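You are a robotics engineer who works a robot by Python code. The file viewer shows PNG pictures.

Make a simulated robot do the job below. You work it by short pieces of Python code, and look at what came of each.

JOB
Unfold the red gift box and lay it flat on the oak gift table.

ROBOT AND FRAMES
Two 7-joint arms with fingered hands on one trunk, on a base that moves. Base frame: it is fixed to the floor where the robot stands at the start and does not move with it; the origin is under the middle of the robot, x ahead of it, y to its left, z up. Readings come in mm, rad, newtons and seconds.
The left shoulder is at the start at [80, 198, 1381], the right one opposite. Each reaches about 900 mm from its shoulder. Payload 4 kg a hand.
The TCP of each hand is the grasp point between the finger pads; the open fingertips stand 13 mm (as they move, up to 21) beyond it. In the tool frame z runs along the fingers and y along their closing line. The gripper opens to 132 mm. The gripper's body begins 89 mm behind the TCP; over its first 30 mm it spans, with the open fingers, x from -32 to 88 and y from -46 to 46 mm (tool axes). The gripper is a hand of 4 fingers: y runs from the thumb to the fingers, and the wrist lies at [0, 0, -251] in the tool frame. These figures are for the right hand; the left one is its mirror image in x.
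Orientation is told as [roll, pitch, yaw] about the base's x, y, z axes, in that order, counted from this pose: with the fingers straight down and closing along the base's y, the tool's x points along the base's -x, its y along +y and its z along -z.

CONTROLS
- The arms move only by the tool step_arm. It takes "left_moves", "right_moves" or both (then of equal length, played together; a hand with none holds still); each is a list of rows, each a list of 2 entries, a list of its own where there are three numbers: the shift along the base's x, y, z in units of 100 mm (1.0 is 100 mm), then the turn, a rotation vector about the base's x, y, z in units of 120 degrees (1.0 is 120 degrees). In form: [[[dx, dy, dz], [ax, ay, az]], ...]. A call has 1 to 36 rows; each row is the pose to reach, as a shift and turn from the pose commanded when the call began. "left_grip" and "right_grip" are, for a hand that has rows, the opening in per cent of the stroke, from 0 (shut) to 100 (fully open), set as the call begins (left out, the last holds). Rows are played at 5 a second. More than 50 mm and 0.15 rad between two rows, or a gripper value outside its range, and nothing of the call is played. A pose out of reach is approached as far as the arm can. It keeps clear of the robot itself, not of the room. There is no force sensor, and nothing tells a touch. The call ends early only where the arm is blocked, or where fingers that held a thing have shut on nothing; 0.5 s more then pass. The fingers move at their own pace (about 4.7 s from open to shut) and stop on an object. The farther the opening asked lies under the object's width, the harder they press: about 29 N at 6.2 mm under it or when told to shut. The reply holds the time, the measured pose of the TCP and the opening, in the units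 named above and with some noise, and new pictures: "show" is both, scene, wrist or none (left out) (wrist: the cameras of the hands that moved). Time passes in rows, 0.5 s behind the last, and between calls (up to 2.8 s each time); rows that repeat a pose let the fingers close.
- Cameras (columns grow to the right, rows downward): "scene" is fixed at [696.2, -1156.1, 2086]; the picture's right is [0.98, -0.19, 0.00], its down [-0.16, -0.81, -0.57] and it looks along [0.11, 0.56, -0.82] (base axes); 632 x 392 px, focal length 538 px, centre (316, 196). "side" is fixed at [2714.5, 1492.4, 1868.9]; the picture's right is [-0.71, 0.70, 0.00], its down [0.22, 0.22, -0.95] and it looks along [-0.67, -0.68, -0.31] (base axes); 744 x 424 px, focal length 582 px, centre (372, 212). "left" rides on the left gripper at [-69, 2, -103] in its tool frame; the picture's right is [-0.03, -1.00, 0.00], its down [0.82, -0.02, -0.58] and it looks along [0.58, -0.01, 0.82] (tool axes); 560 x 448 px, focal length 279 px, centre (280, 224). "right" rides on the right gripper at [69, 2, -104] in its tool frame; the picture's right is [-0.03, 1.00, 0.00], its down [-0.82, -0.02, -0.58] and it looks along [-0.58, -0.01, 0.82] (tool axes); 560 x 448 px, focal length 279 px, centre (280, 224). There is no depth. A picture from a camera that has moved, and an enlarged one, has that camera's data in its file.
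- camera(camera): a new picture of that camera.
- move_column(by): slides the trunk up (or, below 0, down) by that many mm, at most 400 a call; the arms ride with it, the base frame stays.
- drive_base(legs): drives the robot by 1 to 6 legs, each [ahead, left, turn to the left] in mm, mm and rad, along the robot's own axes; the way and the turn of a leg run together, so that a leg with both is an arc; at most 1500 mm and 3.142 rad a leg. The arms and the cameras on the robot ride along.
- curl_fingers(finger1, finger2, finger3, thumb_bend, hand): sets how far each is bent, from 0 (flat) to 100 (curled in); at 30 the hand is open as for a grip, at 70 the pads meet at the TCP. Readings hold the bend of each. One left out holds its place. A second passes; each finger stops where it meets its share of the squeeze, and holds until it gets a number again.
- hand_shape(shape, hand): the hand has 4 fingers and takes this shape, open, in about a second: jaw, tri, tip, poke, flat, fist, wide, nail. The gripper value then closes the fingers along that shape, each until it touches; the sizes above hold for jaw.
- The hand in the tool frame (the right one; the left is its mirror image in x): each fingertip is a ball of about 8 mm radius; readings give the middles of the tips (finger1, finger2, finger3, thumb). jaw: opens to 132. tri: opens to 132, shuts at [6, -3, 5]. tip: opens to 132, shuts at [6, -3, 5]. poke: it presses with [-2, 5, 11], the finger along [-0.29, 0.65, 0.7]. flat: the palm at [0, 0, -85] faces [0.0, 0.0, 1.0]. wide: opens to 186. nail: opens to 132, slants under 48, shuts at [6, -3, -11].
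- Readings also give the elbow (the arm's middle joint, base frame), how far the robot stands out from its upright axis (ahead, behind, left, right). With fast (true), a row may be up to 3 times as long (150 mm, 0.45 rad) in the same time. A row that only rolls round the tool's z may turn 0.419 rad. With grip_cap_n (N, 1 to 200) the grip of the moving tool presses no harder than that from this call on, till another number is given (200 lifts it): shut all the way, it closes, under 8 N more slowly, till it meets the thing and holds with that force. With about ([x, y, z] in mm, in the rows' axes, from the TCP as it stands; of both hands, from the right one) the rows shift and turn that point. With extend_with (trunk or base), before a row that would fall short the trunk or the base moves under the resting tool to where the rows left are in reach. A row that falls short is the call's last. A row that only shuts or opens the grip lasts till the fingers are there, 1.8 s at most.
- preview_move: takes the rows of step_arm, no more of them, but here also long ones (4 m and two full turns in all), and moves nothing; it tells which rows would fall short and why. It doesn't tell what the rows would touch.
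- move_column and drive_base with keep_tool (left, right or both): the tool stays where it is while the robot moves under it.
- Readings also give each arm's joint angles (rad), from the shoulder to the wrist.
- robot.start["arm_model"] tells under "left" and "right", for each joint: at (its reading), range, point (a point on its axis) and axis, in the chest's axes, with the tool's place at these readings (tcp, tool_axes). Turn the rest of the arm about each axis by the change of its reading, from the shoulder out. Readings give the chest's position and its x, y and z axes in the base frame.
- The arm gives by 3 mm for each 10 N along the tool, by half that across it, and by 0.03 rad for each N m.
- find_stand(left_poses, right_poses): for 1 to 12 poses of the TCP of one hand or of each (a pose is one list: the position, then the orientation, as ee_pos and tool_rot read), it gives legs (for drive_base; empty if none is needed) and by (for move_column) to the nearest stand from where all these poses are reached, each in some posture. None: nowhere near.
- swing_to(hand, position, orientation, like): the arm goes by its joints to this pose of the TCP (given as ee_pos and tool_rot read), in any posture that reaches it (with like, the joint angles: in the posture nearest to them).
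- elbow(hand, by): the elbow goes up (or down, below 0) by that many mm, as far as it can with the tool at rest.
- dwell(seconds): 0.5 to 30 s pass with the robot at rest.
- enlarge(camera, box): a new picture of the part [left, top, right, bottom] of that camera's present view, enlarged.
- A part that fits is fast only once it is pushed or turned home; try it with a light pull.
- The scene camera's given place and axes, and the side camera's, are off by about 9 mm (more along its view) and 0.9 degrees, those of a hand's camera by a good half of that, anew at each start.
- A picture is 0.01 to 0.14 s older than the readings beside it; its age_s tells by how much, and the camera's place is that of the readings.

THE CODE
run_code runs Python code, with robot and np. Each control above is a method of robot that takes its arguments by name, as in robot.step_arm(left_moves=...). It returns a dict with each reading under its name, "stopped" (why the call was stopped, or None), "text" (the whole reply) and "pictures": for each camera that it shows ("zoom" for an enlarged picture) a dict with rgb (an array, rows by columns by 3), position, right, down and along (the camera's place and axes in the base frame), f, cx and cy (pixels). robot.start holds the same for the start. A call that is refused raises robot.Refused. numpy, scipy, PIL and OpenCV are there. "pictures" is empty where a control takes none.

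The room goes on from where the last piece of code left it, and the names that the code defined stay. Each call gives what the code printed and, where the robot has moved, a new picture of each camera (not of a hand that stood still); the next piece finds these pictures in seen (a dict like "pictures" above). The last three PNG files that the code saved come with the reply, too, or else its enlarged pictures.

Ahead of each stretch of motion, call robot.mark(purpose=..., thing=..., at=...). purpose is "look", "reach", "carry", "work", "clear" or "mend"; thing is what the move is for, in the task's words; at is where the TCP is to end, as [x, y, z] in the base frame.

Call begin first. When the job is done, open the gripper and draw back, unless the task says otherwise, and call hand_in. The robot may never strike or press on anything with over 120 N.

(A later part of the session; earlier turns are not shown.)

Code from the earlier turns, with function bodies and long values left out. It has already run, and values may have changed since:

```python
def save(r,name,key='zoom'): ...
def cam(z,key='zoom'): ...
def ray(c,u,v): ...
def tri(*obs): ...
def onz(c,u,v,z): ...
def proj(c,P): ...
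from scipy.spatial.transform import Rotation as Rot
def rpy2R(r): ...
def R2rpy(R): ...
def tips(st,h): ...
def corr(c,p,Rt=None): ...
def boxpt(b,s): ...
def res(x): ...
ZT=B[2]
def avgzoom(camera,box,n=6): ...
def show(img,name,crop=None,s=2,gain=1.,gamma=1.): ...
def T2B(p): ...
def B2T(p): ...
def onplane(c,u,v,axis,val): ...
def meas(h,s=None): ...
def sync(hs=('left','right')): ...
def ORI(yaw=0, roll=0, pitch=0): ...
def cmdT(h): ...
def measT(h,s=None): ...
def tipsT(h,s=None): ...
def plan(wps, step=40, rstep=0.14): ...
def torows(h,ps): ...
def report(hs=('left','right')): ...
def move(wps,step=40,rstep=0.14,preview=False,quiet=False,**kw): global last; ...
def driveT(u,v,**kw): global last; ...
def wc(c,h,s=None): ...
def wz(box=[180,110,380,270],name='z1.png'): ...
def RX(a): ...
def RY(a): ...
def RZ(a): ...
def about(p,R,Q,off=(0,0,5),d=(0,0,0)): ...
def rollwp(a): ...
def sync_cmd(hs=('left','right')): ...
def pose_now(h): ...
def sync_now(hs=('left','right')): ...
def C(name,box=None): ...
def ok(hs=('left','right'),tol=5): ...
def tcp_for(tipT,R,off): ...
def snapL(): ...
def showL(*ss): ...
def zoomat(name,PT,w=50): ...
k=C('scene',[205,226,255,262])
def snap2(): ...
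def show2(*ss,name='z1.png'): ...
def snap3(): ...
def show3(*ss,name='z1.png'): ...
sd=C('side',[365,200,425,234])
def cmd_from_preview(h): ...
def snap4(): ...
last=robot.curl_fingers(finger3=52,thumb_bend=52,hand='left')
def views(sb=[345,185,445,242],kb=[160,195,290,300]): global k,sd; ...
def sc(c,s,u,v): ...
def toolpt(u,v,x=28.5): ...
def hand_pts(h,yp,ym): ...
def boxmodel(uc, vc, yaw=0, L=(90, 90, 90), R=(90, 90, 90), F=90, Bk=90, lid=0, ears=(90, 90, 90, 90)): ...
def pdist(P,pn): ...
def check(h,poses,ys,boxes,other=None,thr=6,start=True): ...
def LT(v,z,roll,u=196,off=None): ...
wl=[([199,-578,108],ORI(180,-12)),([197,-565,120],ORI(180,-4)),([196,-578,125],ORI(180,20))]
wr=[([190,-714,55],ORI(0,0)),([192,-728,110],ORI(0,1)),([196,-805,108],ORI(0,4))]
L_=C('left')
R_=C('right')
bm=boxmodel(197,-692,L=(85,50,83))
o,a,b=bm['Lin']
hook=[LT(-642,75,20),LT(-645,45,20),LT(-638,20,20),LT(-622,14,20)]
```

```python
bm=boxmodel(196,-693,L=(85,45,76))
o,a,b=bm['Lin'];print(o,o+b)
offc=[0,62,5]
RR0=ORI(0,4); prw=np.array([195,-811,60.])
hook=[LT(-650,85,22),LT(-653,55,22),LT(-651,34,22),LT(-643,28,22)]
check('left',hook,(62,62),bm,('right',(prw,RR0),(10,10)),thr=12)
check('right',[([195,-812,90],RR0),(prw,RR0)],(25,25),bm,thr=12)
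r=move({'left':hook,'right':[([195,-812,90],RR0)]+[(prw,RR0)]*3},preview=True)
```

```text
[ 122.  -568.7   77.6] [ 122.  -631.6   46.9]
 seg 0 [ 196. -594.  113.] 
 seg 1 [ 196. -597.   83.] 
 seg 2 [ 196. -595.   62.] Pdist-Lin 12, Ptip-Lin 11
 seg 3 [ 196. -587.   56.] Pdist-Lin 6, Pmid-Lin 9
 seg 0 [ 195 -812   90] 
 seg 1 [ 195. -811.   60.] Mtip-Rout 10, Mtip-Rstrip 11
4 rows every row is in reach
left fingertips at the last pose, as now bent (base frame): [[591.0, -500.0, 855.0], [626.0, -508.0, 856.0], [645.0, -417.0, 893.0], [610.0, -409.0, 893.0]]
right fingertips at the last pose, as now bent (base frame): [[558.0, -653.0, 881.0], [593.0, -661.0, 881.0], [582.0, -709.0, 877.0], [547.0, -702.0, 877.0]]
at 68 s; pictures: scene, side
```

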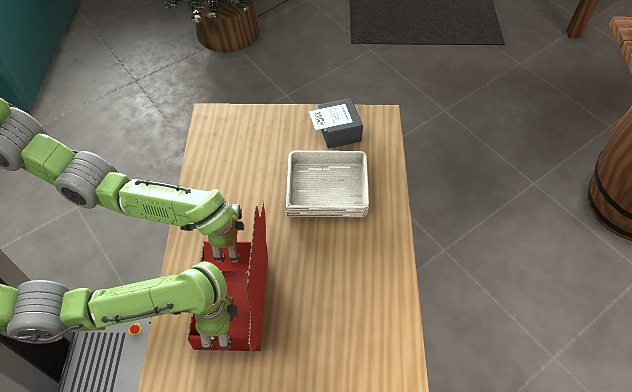

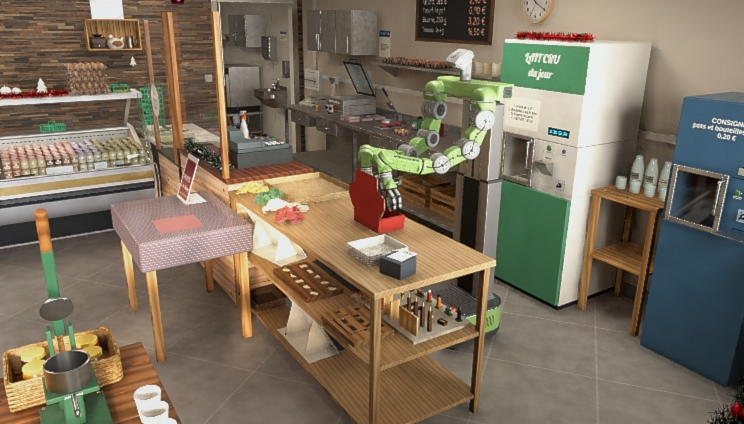

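```python
robot.mark(purpose='reach',thing='red gift box',at=T2B(hook[-1][0]).tolist())
r=move({'left':[hook[0]],'right':[(prw+[0,-1.5,0],RR0)]},step=12,left_grip=82); ok()
r=move({'left':hook[1:],'right':[cmdT('right')]*3},step=12,right_grip=0); ok(); print(last['left_fingertips'])
robot.mark(purpose='work',thing='red gift box',at=T2B([196,-402,28]).tolist())
r=move({'left':[LT(-635,38,22),LT(-627,48,23),LT(-619,55,24)]},step=8); ok()
views(kb=[150,190,310,365])
```

```text
5 rows, t 69.0
left T [ 193.8 -591.1  111.8] err [-2.2  3.3 -1.1] roterr deg [-0.2  0.1  0.4] open 107.3 bend [37.0, 38.0, 38.0, 38.0] q [-0.379, 0.457, 0.45, 0.834, 1.873, 2.389, 0.97]
   tips [[176.3, -647.3, 82.9], [212.4, -645.4, 84.3], [211.2, -530.6, 129.2], [175.9, -530.8, 128.9]]
right T [ 194.  -812.8   60.2] err [-1.  -0.3  0.2] roterr deg [0.2 0.3 0.1] open 33.9 bend [60.0, 60.0, 60.0, 59.0] q [-0.099, 0.284, 0.524, 0.906, 2.489, 2.114, 0.953]
   tips [[175.7, -787.4, 57.4], [211.4, -788.1, 56.9], [211.7, -837.2, 53.2], [175.8, -837.5, 53.8]]
6 rows, t 70.7
left T [ 194.1 -583.5   53.8] err [-1.9  3.8 -2.1] roterr deg [-0.3  0.3  0.4] open 107.3 bend [37.0, 38.0, 38.0, 38.0] q [-0.367, 0.515, 0.265, 0.82, 2.035, 2.157, 1.162]
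   tips [[176.5, -639.8, 25.0], [212.6, -639.2, 25.4], [211.6, -523.1, 71.0], [176.3, -523.3, 70.8]]
right T [ 193.8 -812.3   60. ] err [-1.2  0.2 -0. ] roterr deg [0.2 0.3 0.1] open 5.0 bend [69.0, 69.0, 69.0, 68.0] q [-0.099, 0.283, 0.524, 0.908, 2.487, 2.114, 0.953]
   tips [[176.1, -802.1, 55.6], [211.6, -803.4, 55.5], [211.4, -821.3, 54.0], [175.6, -820.5, 54.1]]
[[-17.9, 62.8, 6.0], [18.2, 62.3, 5.6], [17.8, -62.5, 6.2], [-17.5, -62.4, 6.6]]
6 rows, t 72.3
left T [ 195.2 -561.5   84.9] err [-0.8  2.9  0.1] roterr deg [-0.5  0.2  0.2] open 109.6 bend [37.0, 37.0, 38.0, 37.0] q [-0.339, 0.452, 0.375, 0.857, 1.916, 2.279, 1.018]
   tips [[177.1, -616.3, 56.2], [213.8, -615.6, 55.2], [212.9, -501.7, 104.1], [176.7, -502.0, 105.3]]
at 72 s; pictures: scene, right, left, side, z1.png, z2.png
```

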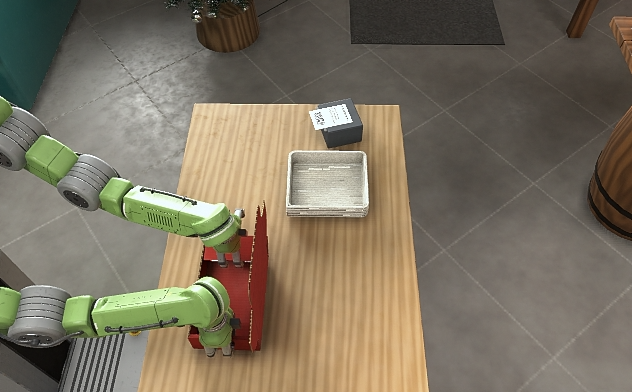

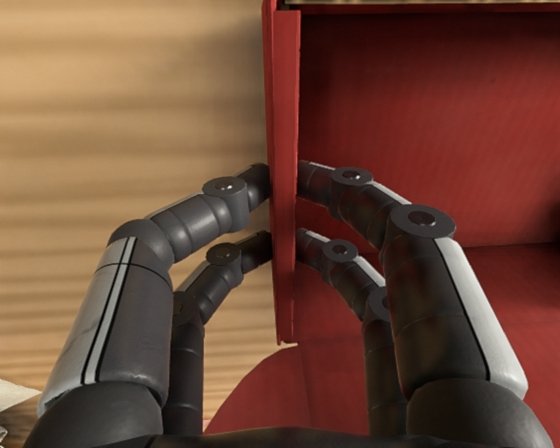

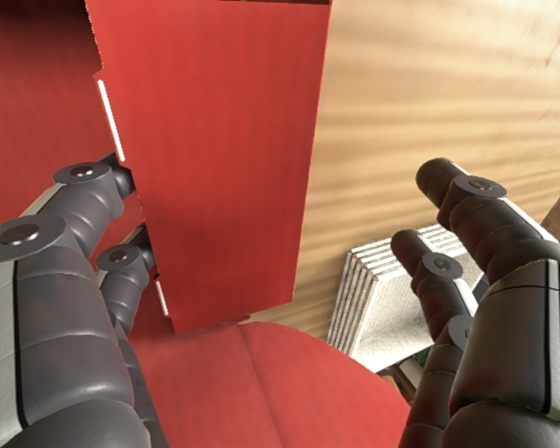

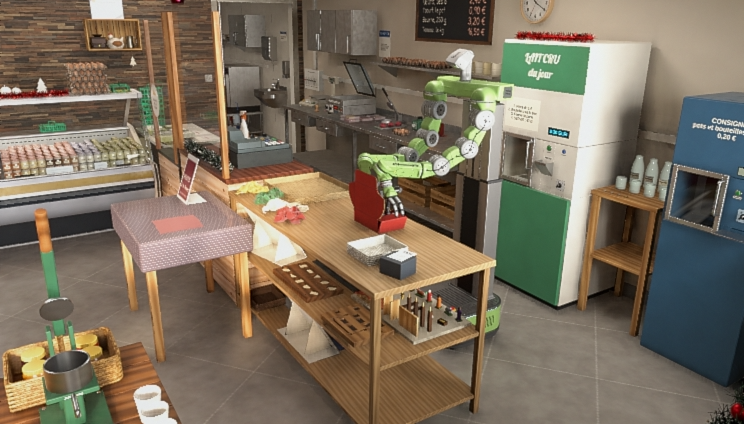

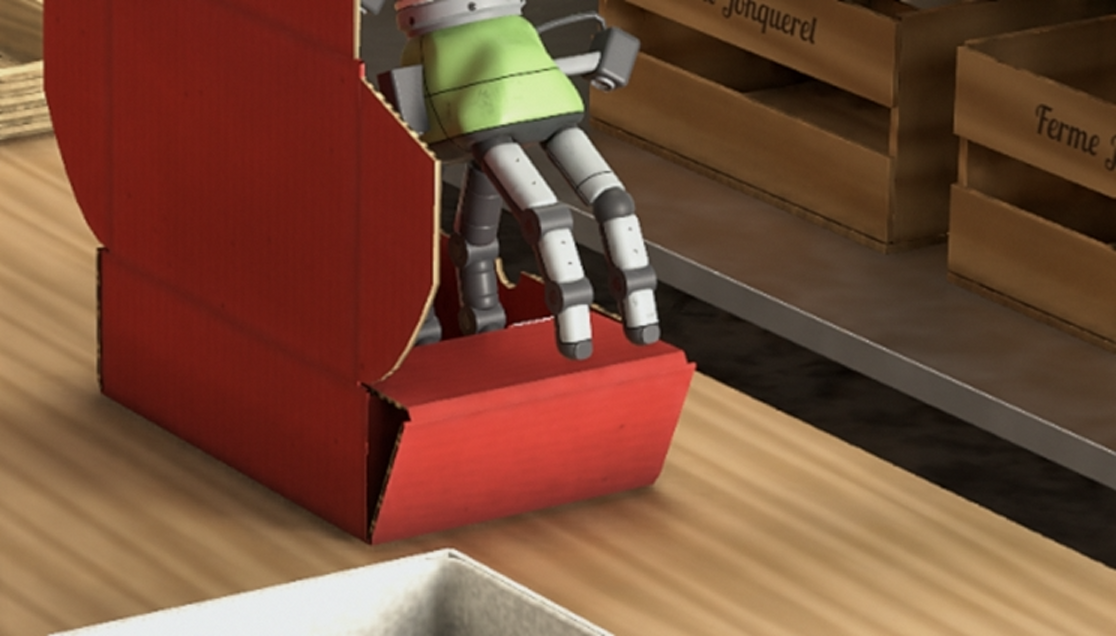

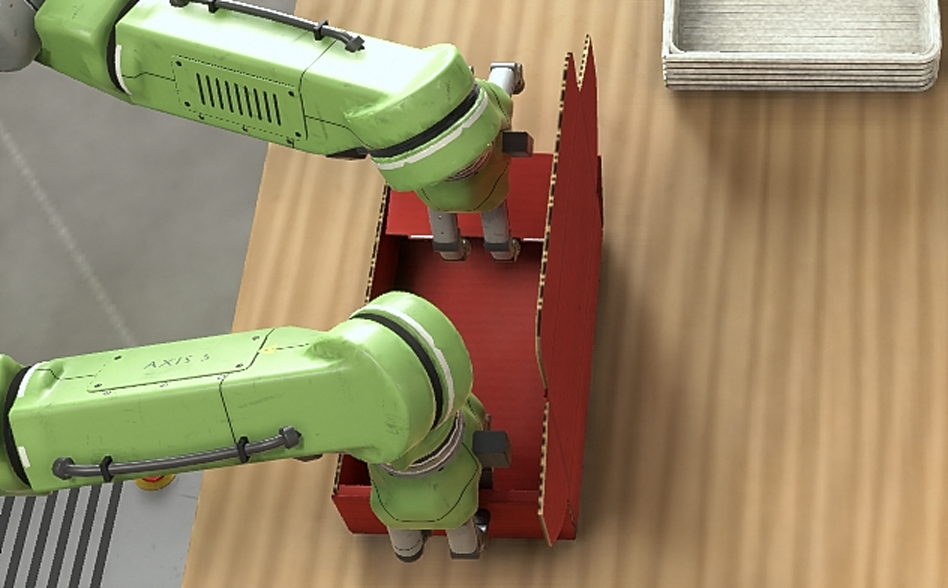

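```python
offc=[0,40,5]
r=move({'left':[LT(-605,71,26)]},step=1.4,left_grip=48); ok()
r=move({'left':[LT(-592,84,26),LT(-572,91,25),LT(-534,90,22)]},step=14); ok()
views(kb=[150,170,310,300])
```

```text
8 rows, t 74.4
left T [ 195.3 -567.5   92.2] err [-0.7  3.7 -0.9] roterr deg [-0.1 -0.1  0.3] open 63.9 bend [50.0, 50.0, 50.0, 51.0] q [-0.368, 0.461, 0.386, 0.836, 1.859, 2.313, 1.018]
   tips [[177.8, -602.2, 69.6], [213.8, -601.8, 69.9], [213.3, -529.6, 105.0], [176.1, -530.3, 105.0]]
7 rows, t 76.3
left T [ 195.1 -495.9  108.6] err [-0.9  2.9 -1.1] roterr deg [0.1 0.5 0.1] open 63.6 bend [50.0, 50.0, 51.0, 51.0] q [-0.208, 0.326, 0.513, 0.948, 1.873, 2.354, 0.805]
   tips [[177.0, -531.1, 88.4], [212.7, -530.4, 87.5], [213.3, -457.1, 118.7], [176.1, -457.8, 119.1]]
at 76 s; pictures: scene, left, side, z1.png, z2.png
```

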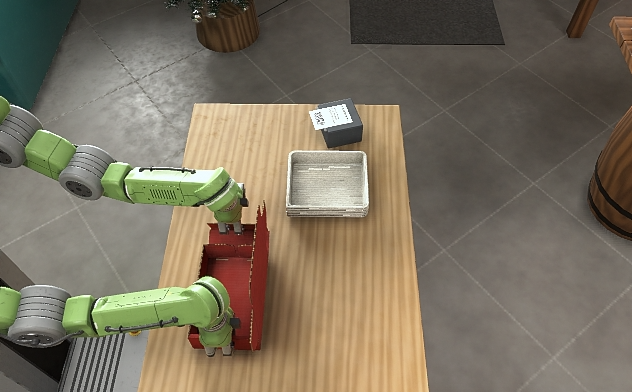

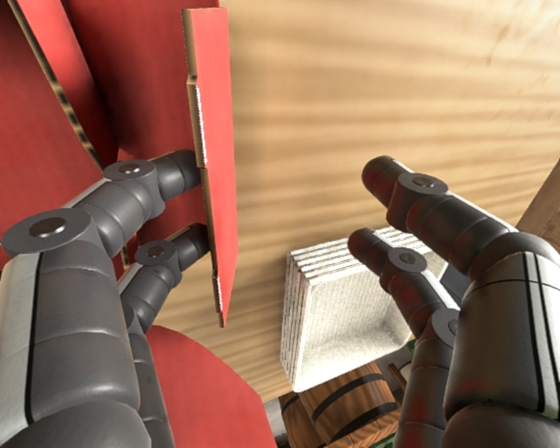

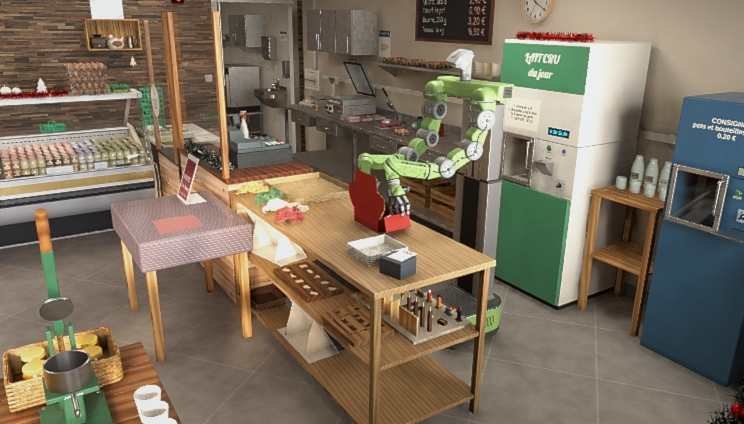

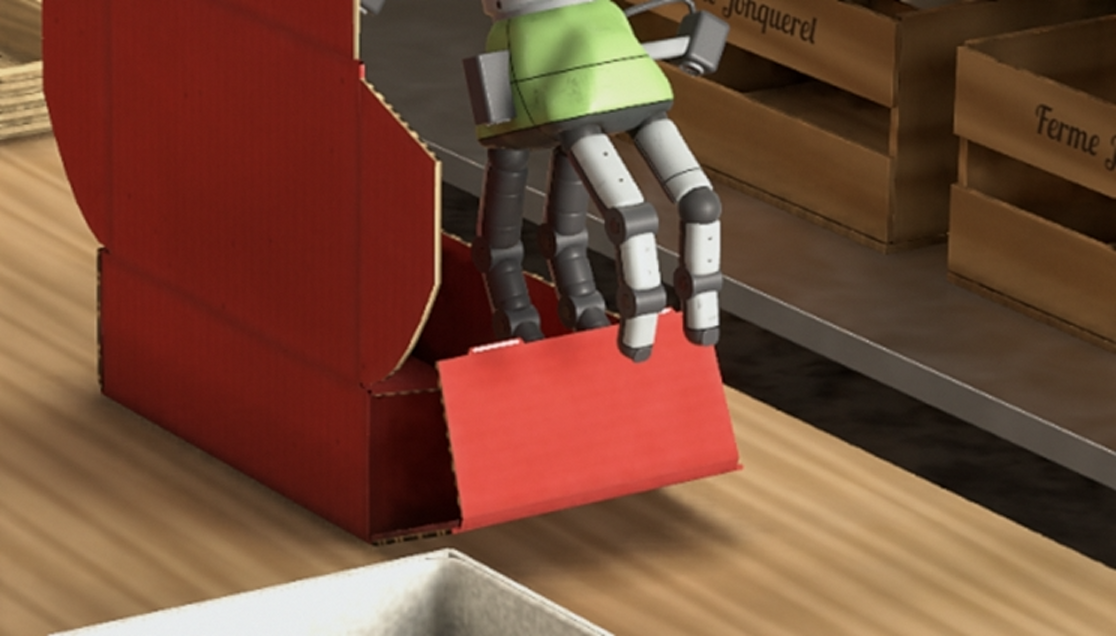

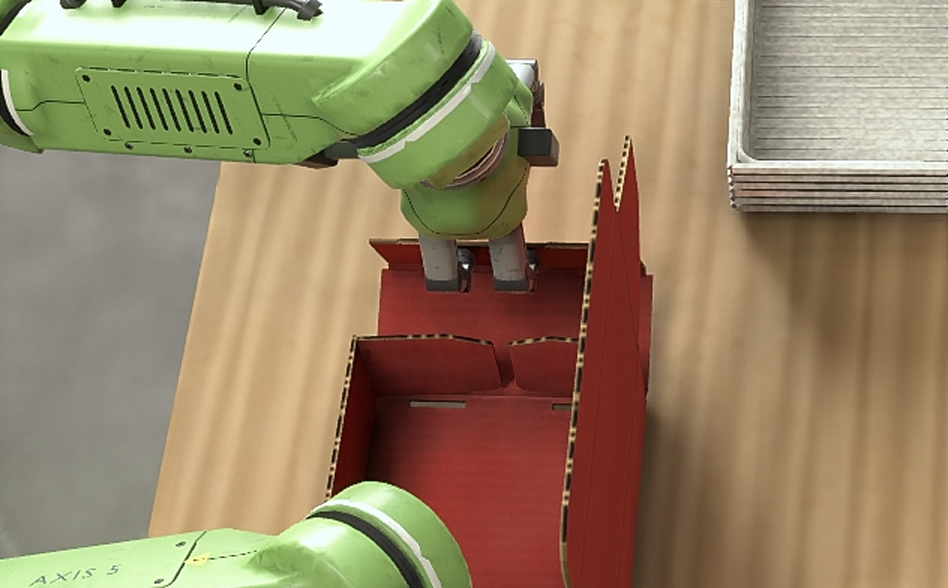

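```python
r=move({'left':[LT(-498,73,20),LT(-465,51,17),LT(-448,31,15),LT(-442,14,14),LT(-442,6,14)]},step=[20,20,14,9,8])
views(sb=[345,185,455,248],kb=[150,170,310,300])
```

```text
12 rows, t 79.2
left T [ 195.1 -400.8   21.7] err [-0.9  3.6  1.1] roterr deg [-0.8  0.1  0.3] open 62.5 bend [51.0, 52.0, 51.0, 51.0] q [0.054, 0.367, 0.3, 0.949, 2.269, 1.958, 0.874]
   tips [[177.3, -438.1, 8.0], [213.2, -436.6, 7.1], [213.2, -360.9, 25.8], [176.0, -361.7, 26.1]]
at 79 s; pictures: scene, left, side, z1.png, z2.png
```

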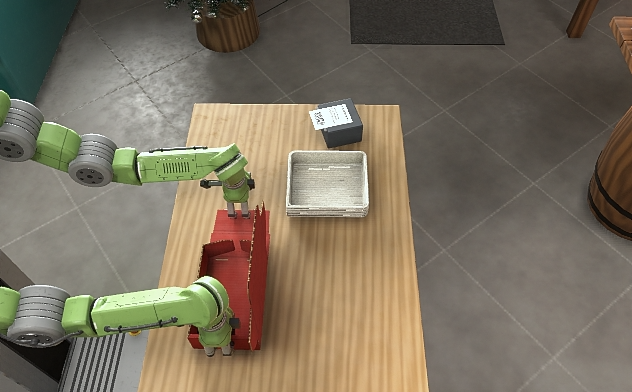

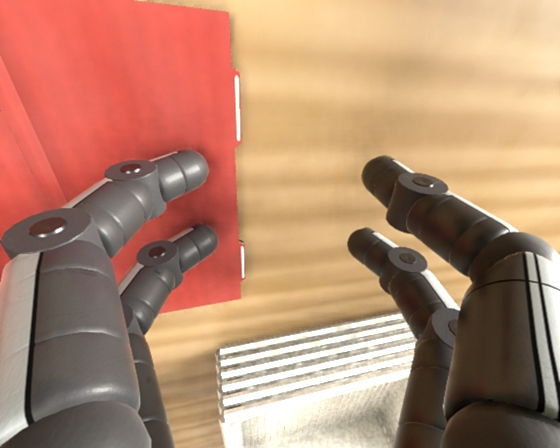

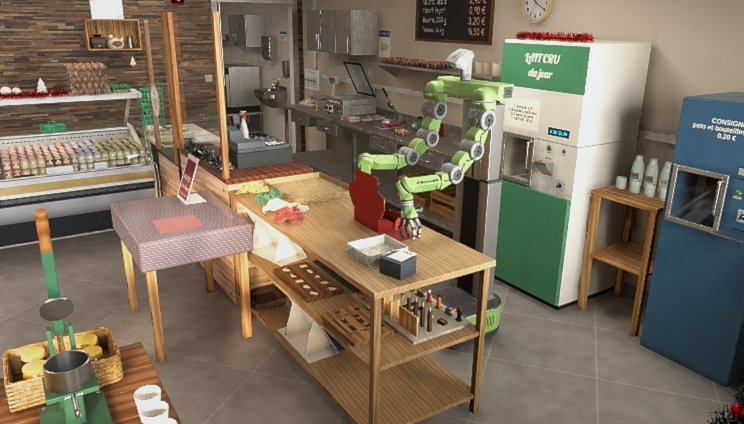

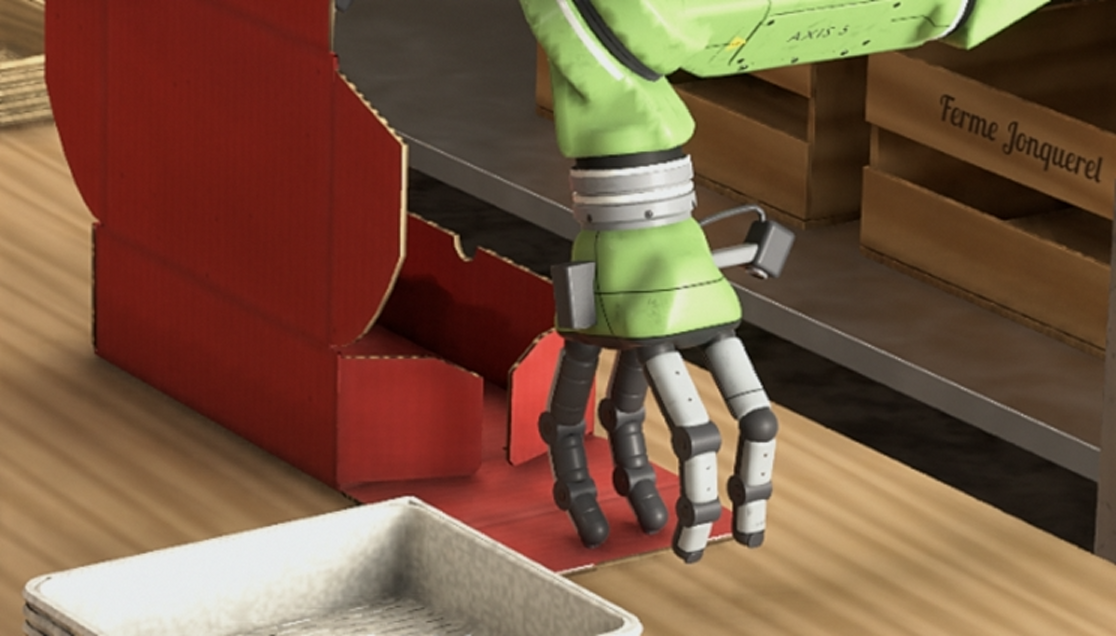

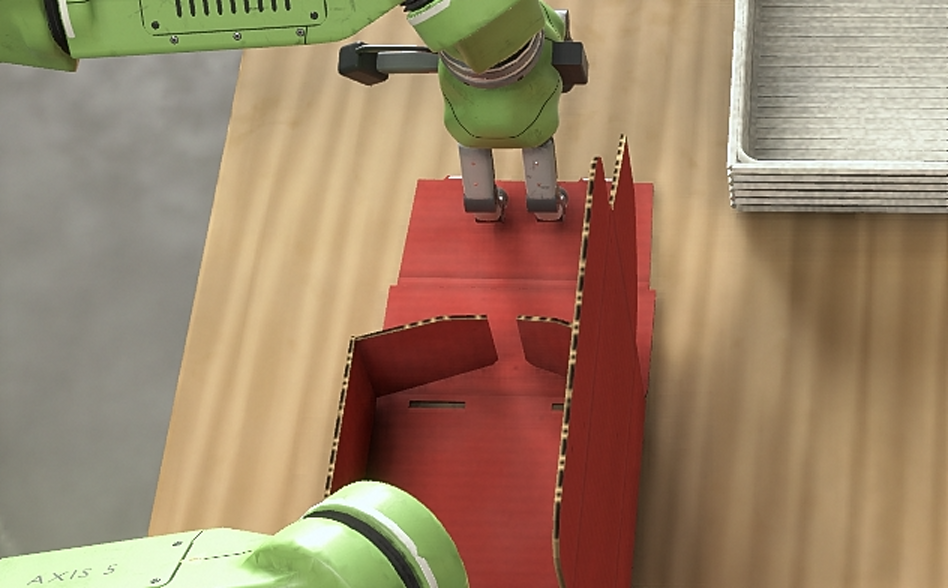

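```python
bm=boxmodel(196,-693,L=(15,10,10),ears=(70,70,90,90))
wl=[([196,-425,70],ORI(180,12)),([196,-470,108],ORI(180,7)),([196,-560,118],ORI(180,2)),([196,-645,108],ORI(180,-3)),([196,-668,70],ORI(180,-4)),([196,-680,28],ORI(180,-4))]
check('left',wl,(55,55),bm,('right',cmdT('right'),(10,10)),thr=12)
robot.mark(purpose='reach',thing='red gift box',at=T2B([196,-718,11]).tolist())
r=move({'left':wl},step=34,left_grip=71); ok()
views(sb=[345,185,455,248],kb=[150,170,310,300])
```

```text
seg 0 [ 196 -425   70] Pdist-Lin -9, Pdist-table 5, Pmid-Lin -11, Pprox-Lin 6, Ptip-Lin -8, Ptip-table 1
 seg 1 [ 196 -470  108] 
 seg 2 [ 196 -560  118] 
 seg 3 [ 196 -645  108] 
 seg 4 [ 196 -668   70] 
 seg 5 [ 196 -680   28] Mtip-base 8, Mtip-table 11
14 rows, t 82.5
left T [ 195.1 -676.8   29.5] err [-0.9  3.2  1.5] roterr deg [-0.1  0.3  0.3] open 94.3 bend [42.0, 41.0, 42.0, 41.0] q [-0.337, 0.536, 0.161, 0.911, 2.583, 1.93, 1.29]
   tips [[177.6, -731.7, 28.1], [212.9, -732.0, 28.6], [212.6, -622.0, 20.5], [176.5, -622.4, 21.1]]
at 82 s; pictures: scene, left, side, z1.png, z2.png
```

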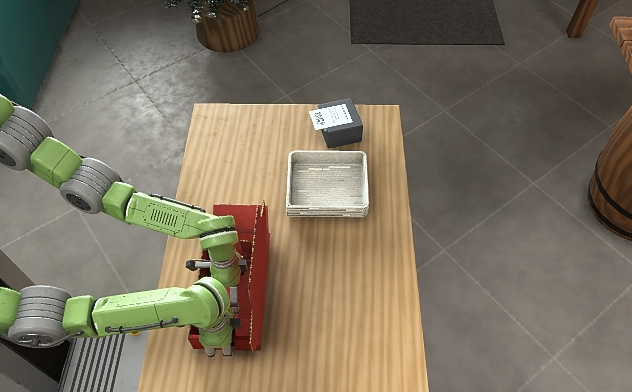

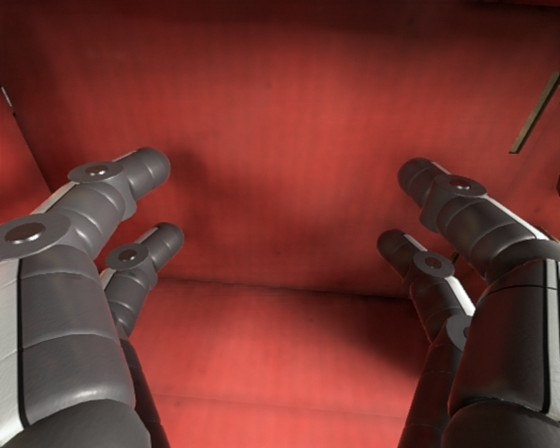

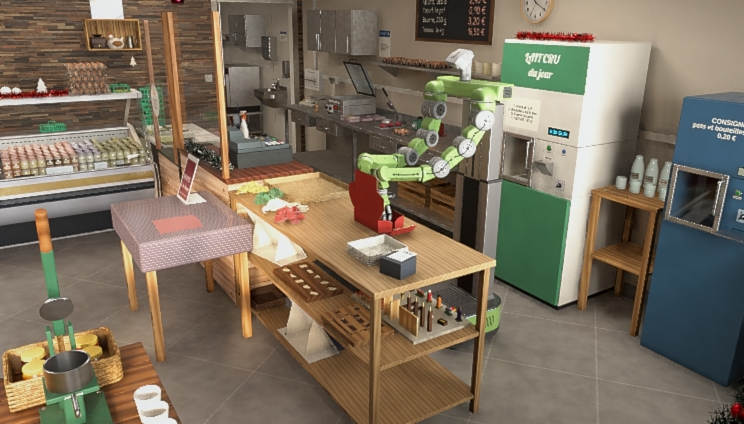

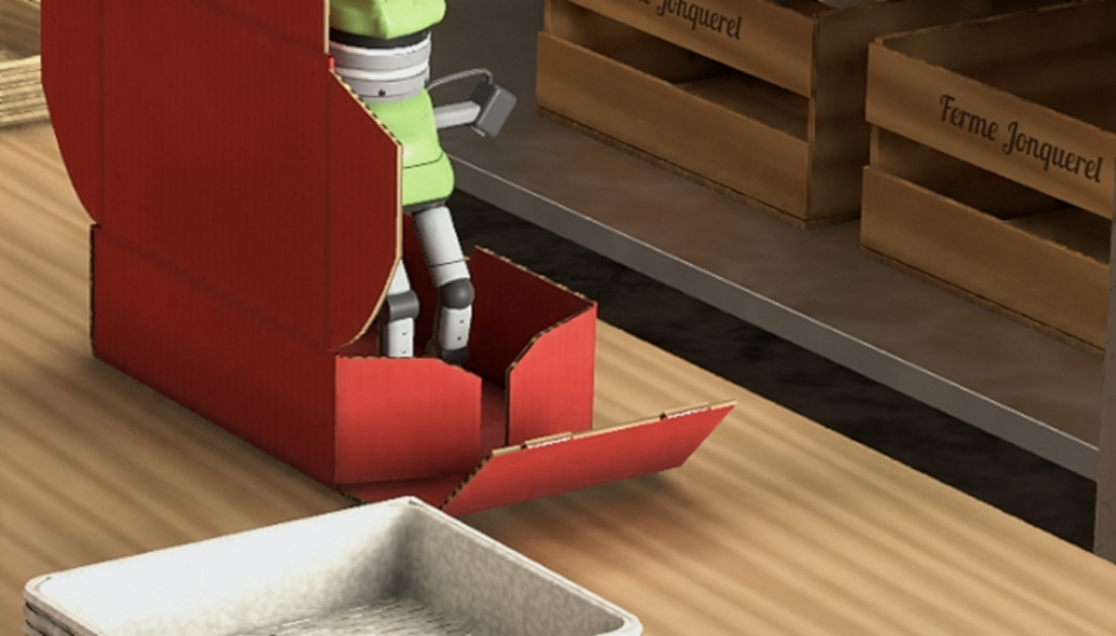

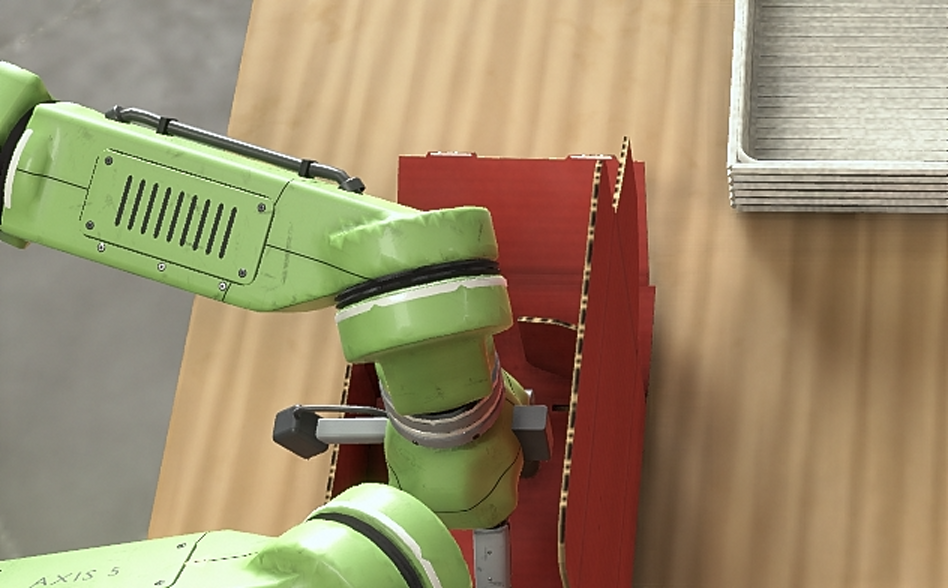

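```python
for nm,o in dict(edge_back=(sc(k,1.5,646,161),sc(sd,1.5,494,452)),edge_front=(sc(k,1.5,398,156),sc(sd,1.5,736,402))).items():
    x,e=tri(*o);print(nm,B2T(x),e)
print(onplane(sd,682/1.5,465/1.5,0,120))
pr,Rr=cmdT('right')
A1=about(pr,Rr,RX(12),d=(0,0,1));A2=about(pr,Rr,RX(19),d=(0,0,2))
wl=[([195,-700,21],ORI(180,-2)),([193,-717,18],ORI(180,0)),([193,-717,10],ORI(180,1))]
check('left',wl[:1],(55,55),bm,('right',A1,(10,10)),thr=14);check('left',wl,(55,55),bm,('right',A2,(10,10)),thr=14,start=False)
Bl=([191,-715,-4],ORI(180,6));Br=(A2[0]+[1,-5,25],A2[1])
r=move({'left':wl+[Bl],'right':[A1,A2,A2,Br]},preview=True)
```

```text
edge_back [ 273.4 -440.6   60.7] [0.6, 0.6]
edge_front [ 125.9 -439.    60.5] [0.5, 0.5]
[ 120.  -490.4    9.4]
 seg 0 [ 195 -700   21] Mdist-base 8, Mdist-table 11, Mtip-base 3, Mtip-table 6, Pdist-base 11, Ptip-base 7, Ptip-table 10
 seg 0 [ 193 -717   18] Mdist-base 6, Mdist-table 9, Mtip-base 2, Mtip-table 5, Pdist-base 6, Pdist-table 9, Pprox-hand 12, Ptip-base 2, Ptip-table 5
 seg 1 [ 193 -717   10] Mdist-base -1, Mdist-table 2, Mtip-base -5, Mtip-table -2, Pdist-base -2, Pdist-table 1, Pprox-hand 13, Ptip-base -7, Ptip-table -4
5 rows every row is in reach
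left fingertips at the last pose, as now bent (base frame): [[557.0, -633.0, 809.0], [592.0, -641.0, 809.0], [615.0, -534.0, 820.0], [580.0, -526.0, 820.0]]
right fingertips at the last pose, as now bent (base frame): [[554.0, -675.0, 910.0], [589.0, -683.0, 909.0], [585.0, -701.0, 903.0], [550.0, -692.0, 903.0]]
at 82 s; pictures: scene, side
```

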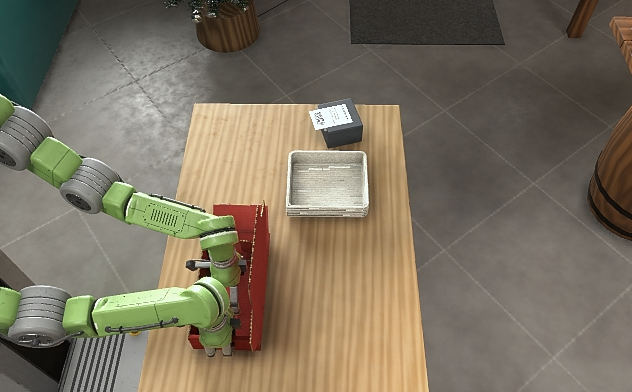

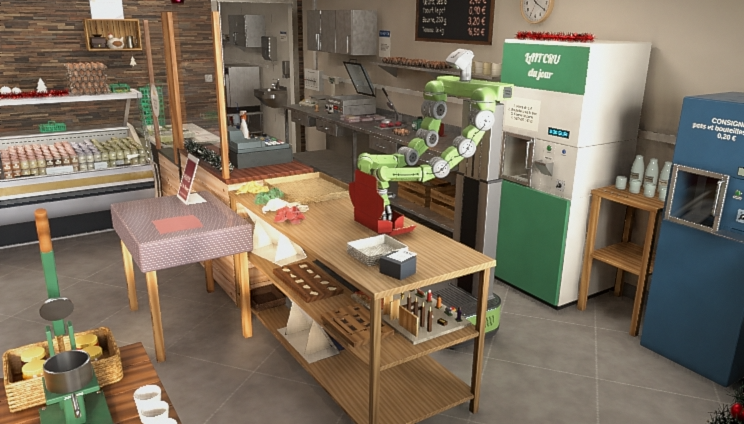

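```python
def lerp(A,B,s): return (np.array(A[0])*(1-s)+np.array(B[0])*s,Rot.from_rotvec(Rot.from_matrix(B[1]@A[1].T).as_rotvec()*s).as_matrix()@A[1])
def snapR():
    p=measT('right')[0]
    return zoomat('right',[272,p[1]+4,p[2]+12],60),zoomat('left',[160,p[1]+8,6],70)
def showR(*ss,name='z1.png'): show(np.vstack([np.hstack([s[0]['rgb'] for s in ss]),np.hstack([s[1]['rgb'] for s in ss])]),name,s=1,gain=1.4,gamma=.75)
r=move({'left':wl,'right':[A1,A2,A2]},step=[10,9,5],rstep=.08); ok(tol=8)
u0=snapR()
robot.mark(purpose='work',thing='red gift box',at=T2B(Br[0]-[0,0,17]).tolist())
r=move({'left':[lerp(wl[-1],Bl,.7)],'right':[lerp(A2,Br,.7)]},step=3); print(last['left_fingertips'],last['right_fingertips'])
u1=snapR(); showR(u0,u1)
```

```text
7 rows, t 84.2
left T [ 192.6 -716.9   13.2] err [-0.4  0.1  3.2] roterr deg [-0.7  0.2  0.3] open 94.2 bend [42.0, 42.0, 42.0, 41.0] q [-0.436, 0.675, 0.065, 0.752, 2.573, 1.805, 1.45]
   tips [[175.1, -771.5, 7.6], [210.4, -771.9, 8.1], [210.0, -661.4, 7.2], [174.0, -662.0, 9.0]]
right T [ 194.8 -814.4   59.4] err [-0.2 -0.3 -2.3] roterr deg [-1.   0.1  0. ] open 4.8 bend [68.0, 68.0, 70.0, 68.0] q [0.058, 0.3, 0.461, 0.908, 2.824, 2.075, 0.848]
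   tips [[176.7, -802.6, 58.1], [212.8, -802.1, 57.6], [213.2, -821.7, 52.1], [177.2, -820.5, 51.9]]
6 rows, t 85.9
left T [ 194.1 -720.    15.2] err [ 2.5 -4.4 15. ] roterr deg [-4.3 -0.4 -1.1] open 93.9 bend [41.0, 41.0, 42.0, 41.0] q [-0.442, 0.686, 0.063, 0.745, 2.576, 1.796, 1.435]
   tips [[175.4, -777.1, 10.9], [211.3, -776.6, 11.1], [213.7, -666.2, 9.6], [176.9, -664.8, 10.7]]
right T [ 193.6 -818.4   64.5] err [ -2.1  -0.8 -14.7] roterr deg [-1.5  0.2 -0.4] open 4.6 bend [68.0, 68.0, 70.0, 68.0] q [0.061, 0.29, 0.478, 0.918, 2.8, 2.103, 0.841]
   tips [[175.6, -806.4, 63.1], [211.7, -806.8, 62.5], [211.5, -826.4, 56.6], [175.9, -824.3, 57.1]]
[[-17.7, 57.4, 3.9], [18.2, 56.2, 4.0], [18.6, -54.2, 5.9], [-18.3, -54.9, 4.6]] [[18.1, 10.5, 5.6], [-18.1, 10.2, 6.1], [-18.0, -10.2, 4.4], [17.6, -8.4, 4.7]]
at 86 s; pictures: scene, right, left, side, z1.png
```

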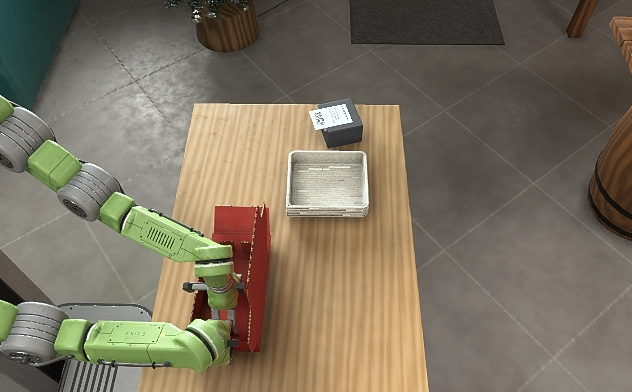

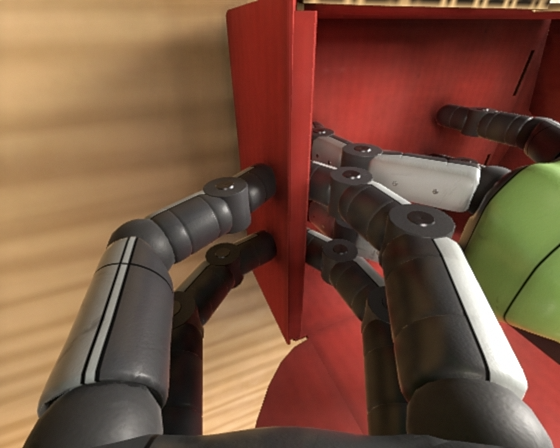

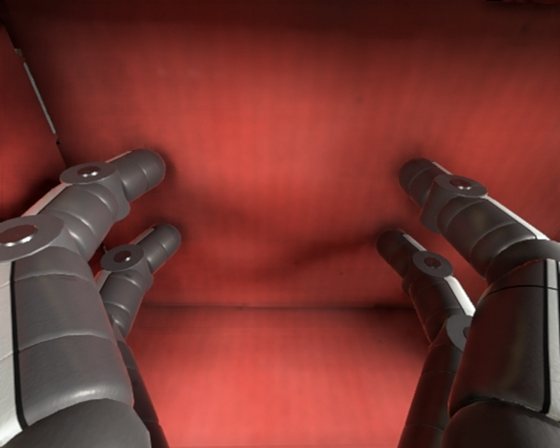

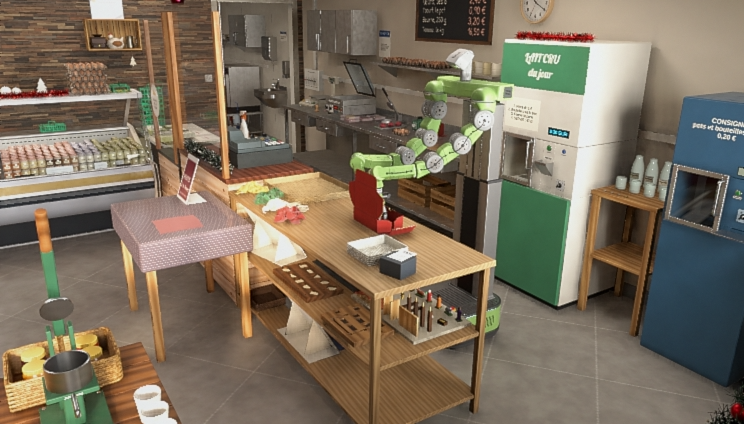

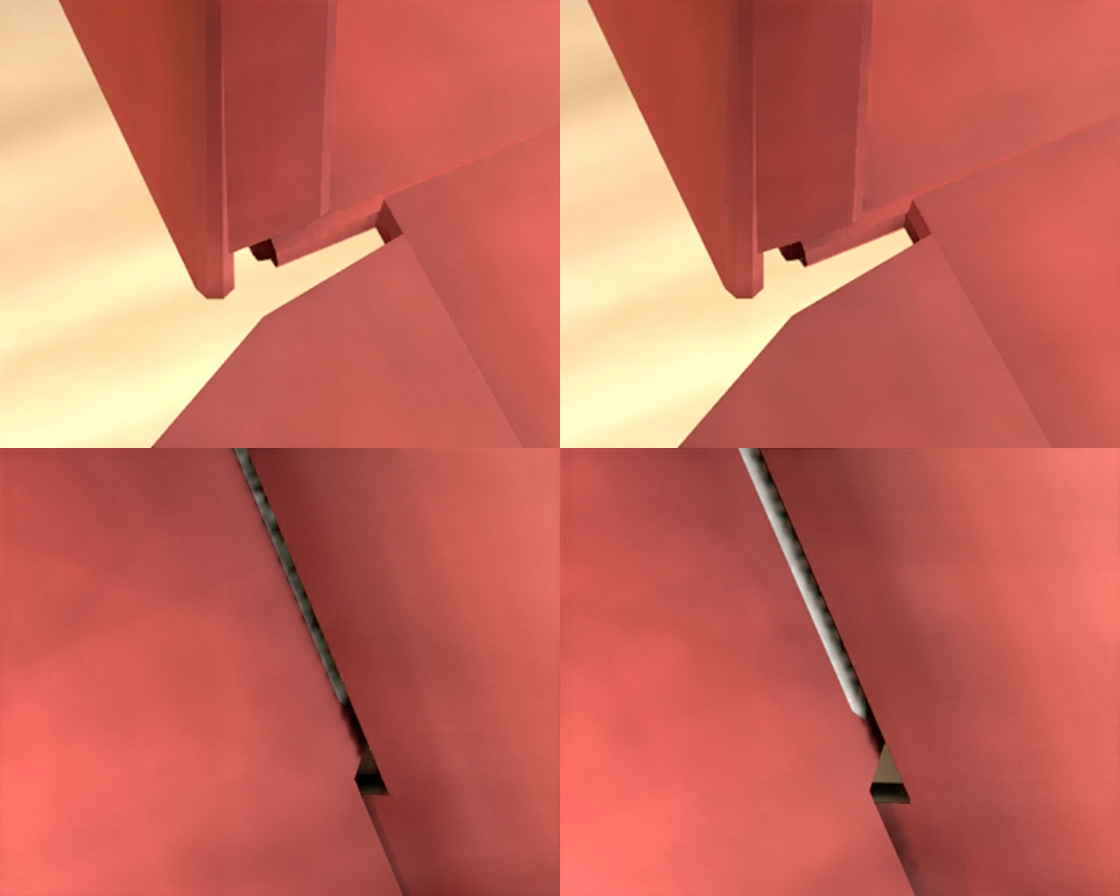

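```python
r=move({'left':[Bl],'right':[Br]},step=1.8); print(last['left_fingertips'],last['right_fingertips'])
u2=snapR(); showR(u1,u2)
```

```text
5 rows, t 87.5
left T [ 196.6 -723.8   16. ] err [ 5.6 -8.8 20. ] roterr deg [-5.9 -0.3 -1.8] open 92.8 bend [41.0, 41.0, 42.0, 41.0] q [-0.447, 0.705, 0.054, 0.726, 2.583, 1.78, 1.433]
   tips [[177.0, -779.3, 12.0], [213.1, -780.5, 12.0], [217.0, -670.2, 10.3], [180.1, -668.3, 11.3]]
right T [ 193.5 -819.    69.1] err [ -2.5   0.1 -17.6] roterr deg [-1.3  0.2 -0.3] open 3.4 bend [69.0, 70.0, 68.0, 68.0] q [0.063, 0.288, 0.489, 0.923, 2.793, 2.121, 0.834]
   tips [[175.3, -808.7, 67.3], [211.5, -809.6, 66.3], [212.0, -827.8, 60.6], [175.7, -826.1, 60.8]]
[[-17.9, 56.1, 3.7], [18.2, 56.2, 4.0], [18.6, -54.2, 5.9], [-18.3, -54.9, 4.6]] [[18.3, 8.8, 5.4], [-17.9, 7.8, 6.0], [-18.6, -11.2, 4.6], [17.7, -9.8, 5.1]]
at 87 s; pictures: scene, right, left, side, z1.png
```

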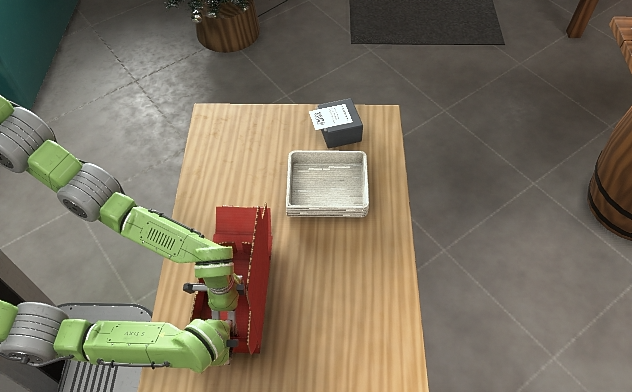

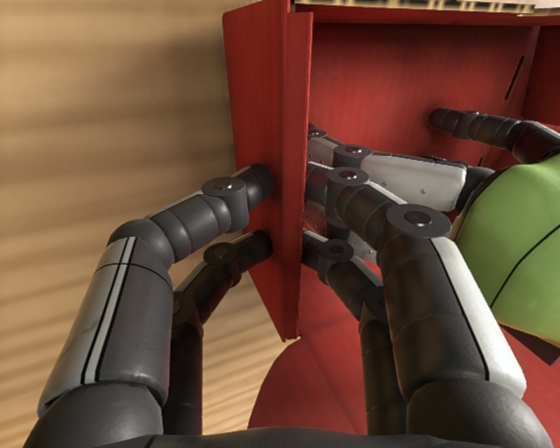

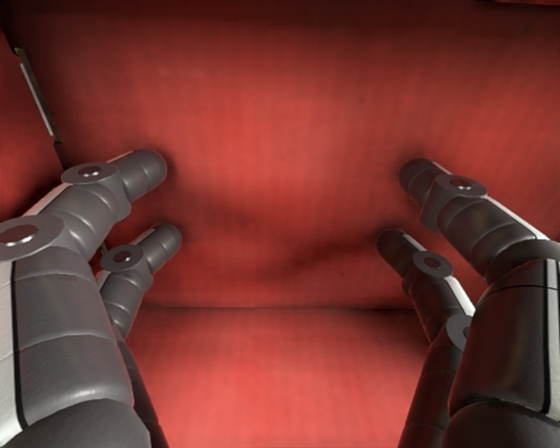

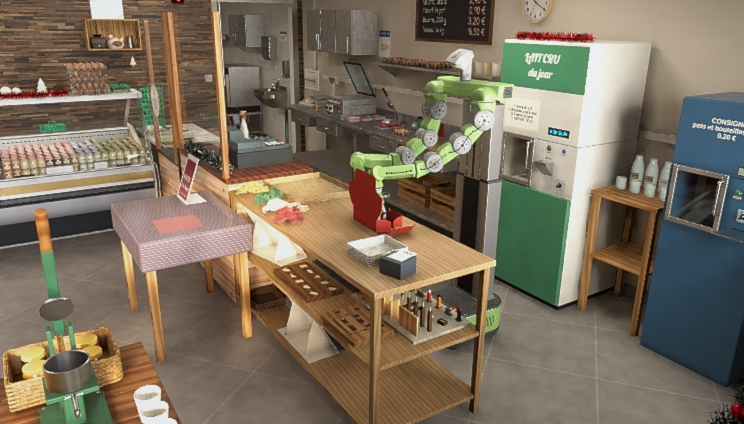

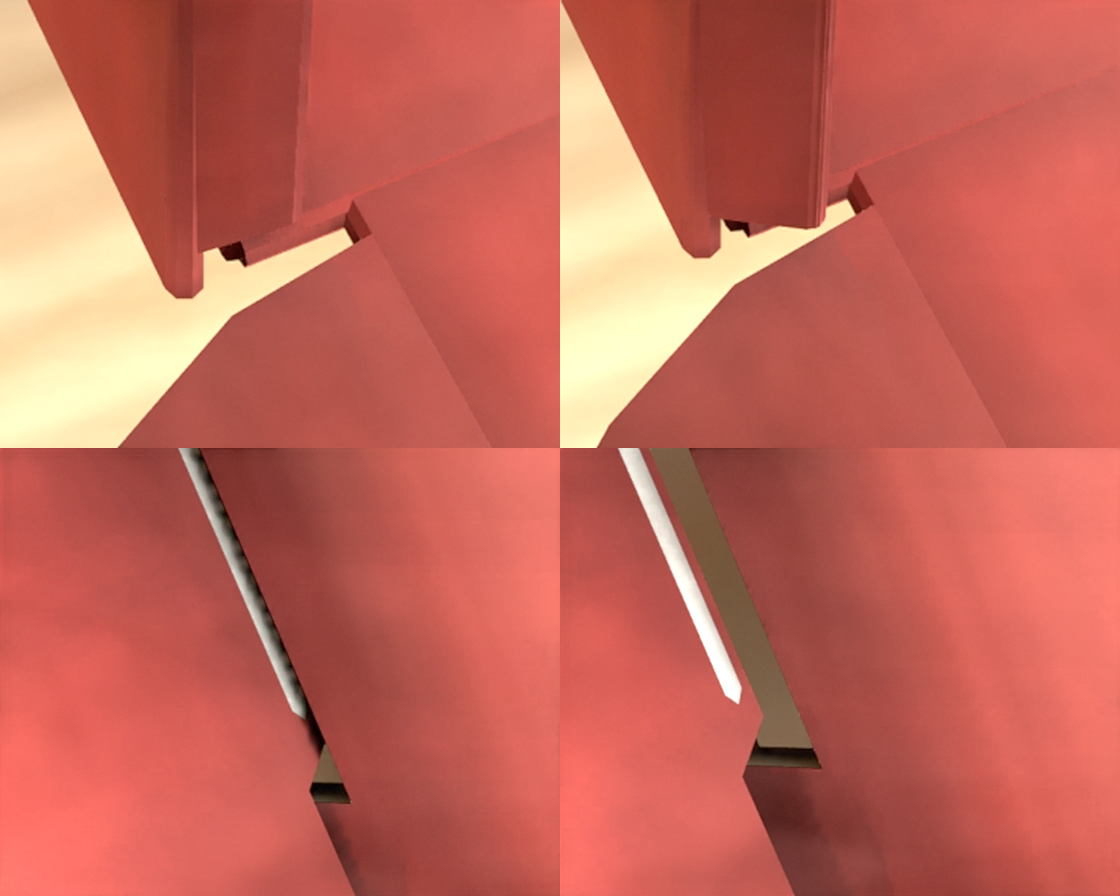

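```python
r=move({'left':[([195,-721,11.5],ORI(179.5,0.5))],'right':[(Br[0]+[-1.5,0.5,-22.5],Br[1])]},step=6); ok(tol=7)
u3=snapR()
r=move({'right':[cmdT('right')]},right_grip=26)
u4=snapR(); showR(u2,u3,u4)
```

```text
4 rows, t 88.9
left T [ 195.3 -719.3   14.5] err [0.3 1.7 3. ] roterr deg [-1.   0.1  0.3] open 92.3 bend [44.0, 44.0, 41.0, 42.0] q [-0.436, 0.682, 0.063, 0.749, 2.59, 1.794, 1.445]
   tips [[176.7, -770.1, 9.3], [213.1, -770.2, 9.9], [212.7, -664.9, 9.2], [177.2, -664.4, 9.4]]
right T [ 194.9 -818.2   63.3] err [ 0.4  0.4 -0.9] roterr deg [-0.7  0.3  0. ] open 4.0 bend [69.0, 69.0, 69.0, 68.0] q [0.065, 0.297, 0.468, 0.913, 2.819, 2.096, 0.838]
   tips [[177.1, -806.9, 61.9], [213.4, -807.3, 61.3], [212.8, -826.2, 54.5], [176.6, -824.9, 56.0]]
1 rows, t 90.7
right T [ 194.9 -817.5   64.5] err [0.4 1.1 0.3] roterr deg [-0.1  0.3  0.1] open 36.6 bend [60.0, 60.0, 59.0, 59.0] q [0.072, 0.302, 0.468, 0.909, 2.826, 2.103, 0.826]
   tips [[176.6, -792.8, 69.0], [213.0, -792.7, 69.5], [213.0, -839.3, 50.1], [177.1, -838.1, 50.2]]
at 91 s; pictures: scene, right, left, side, z1.png
```

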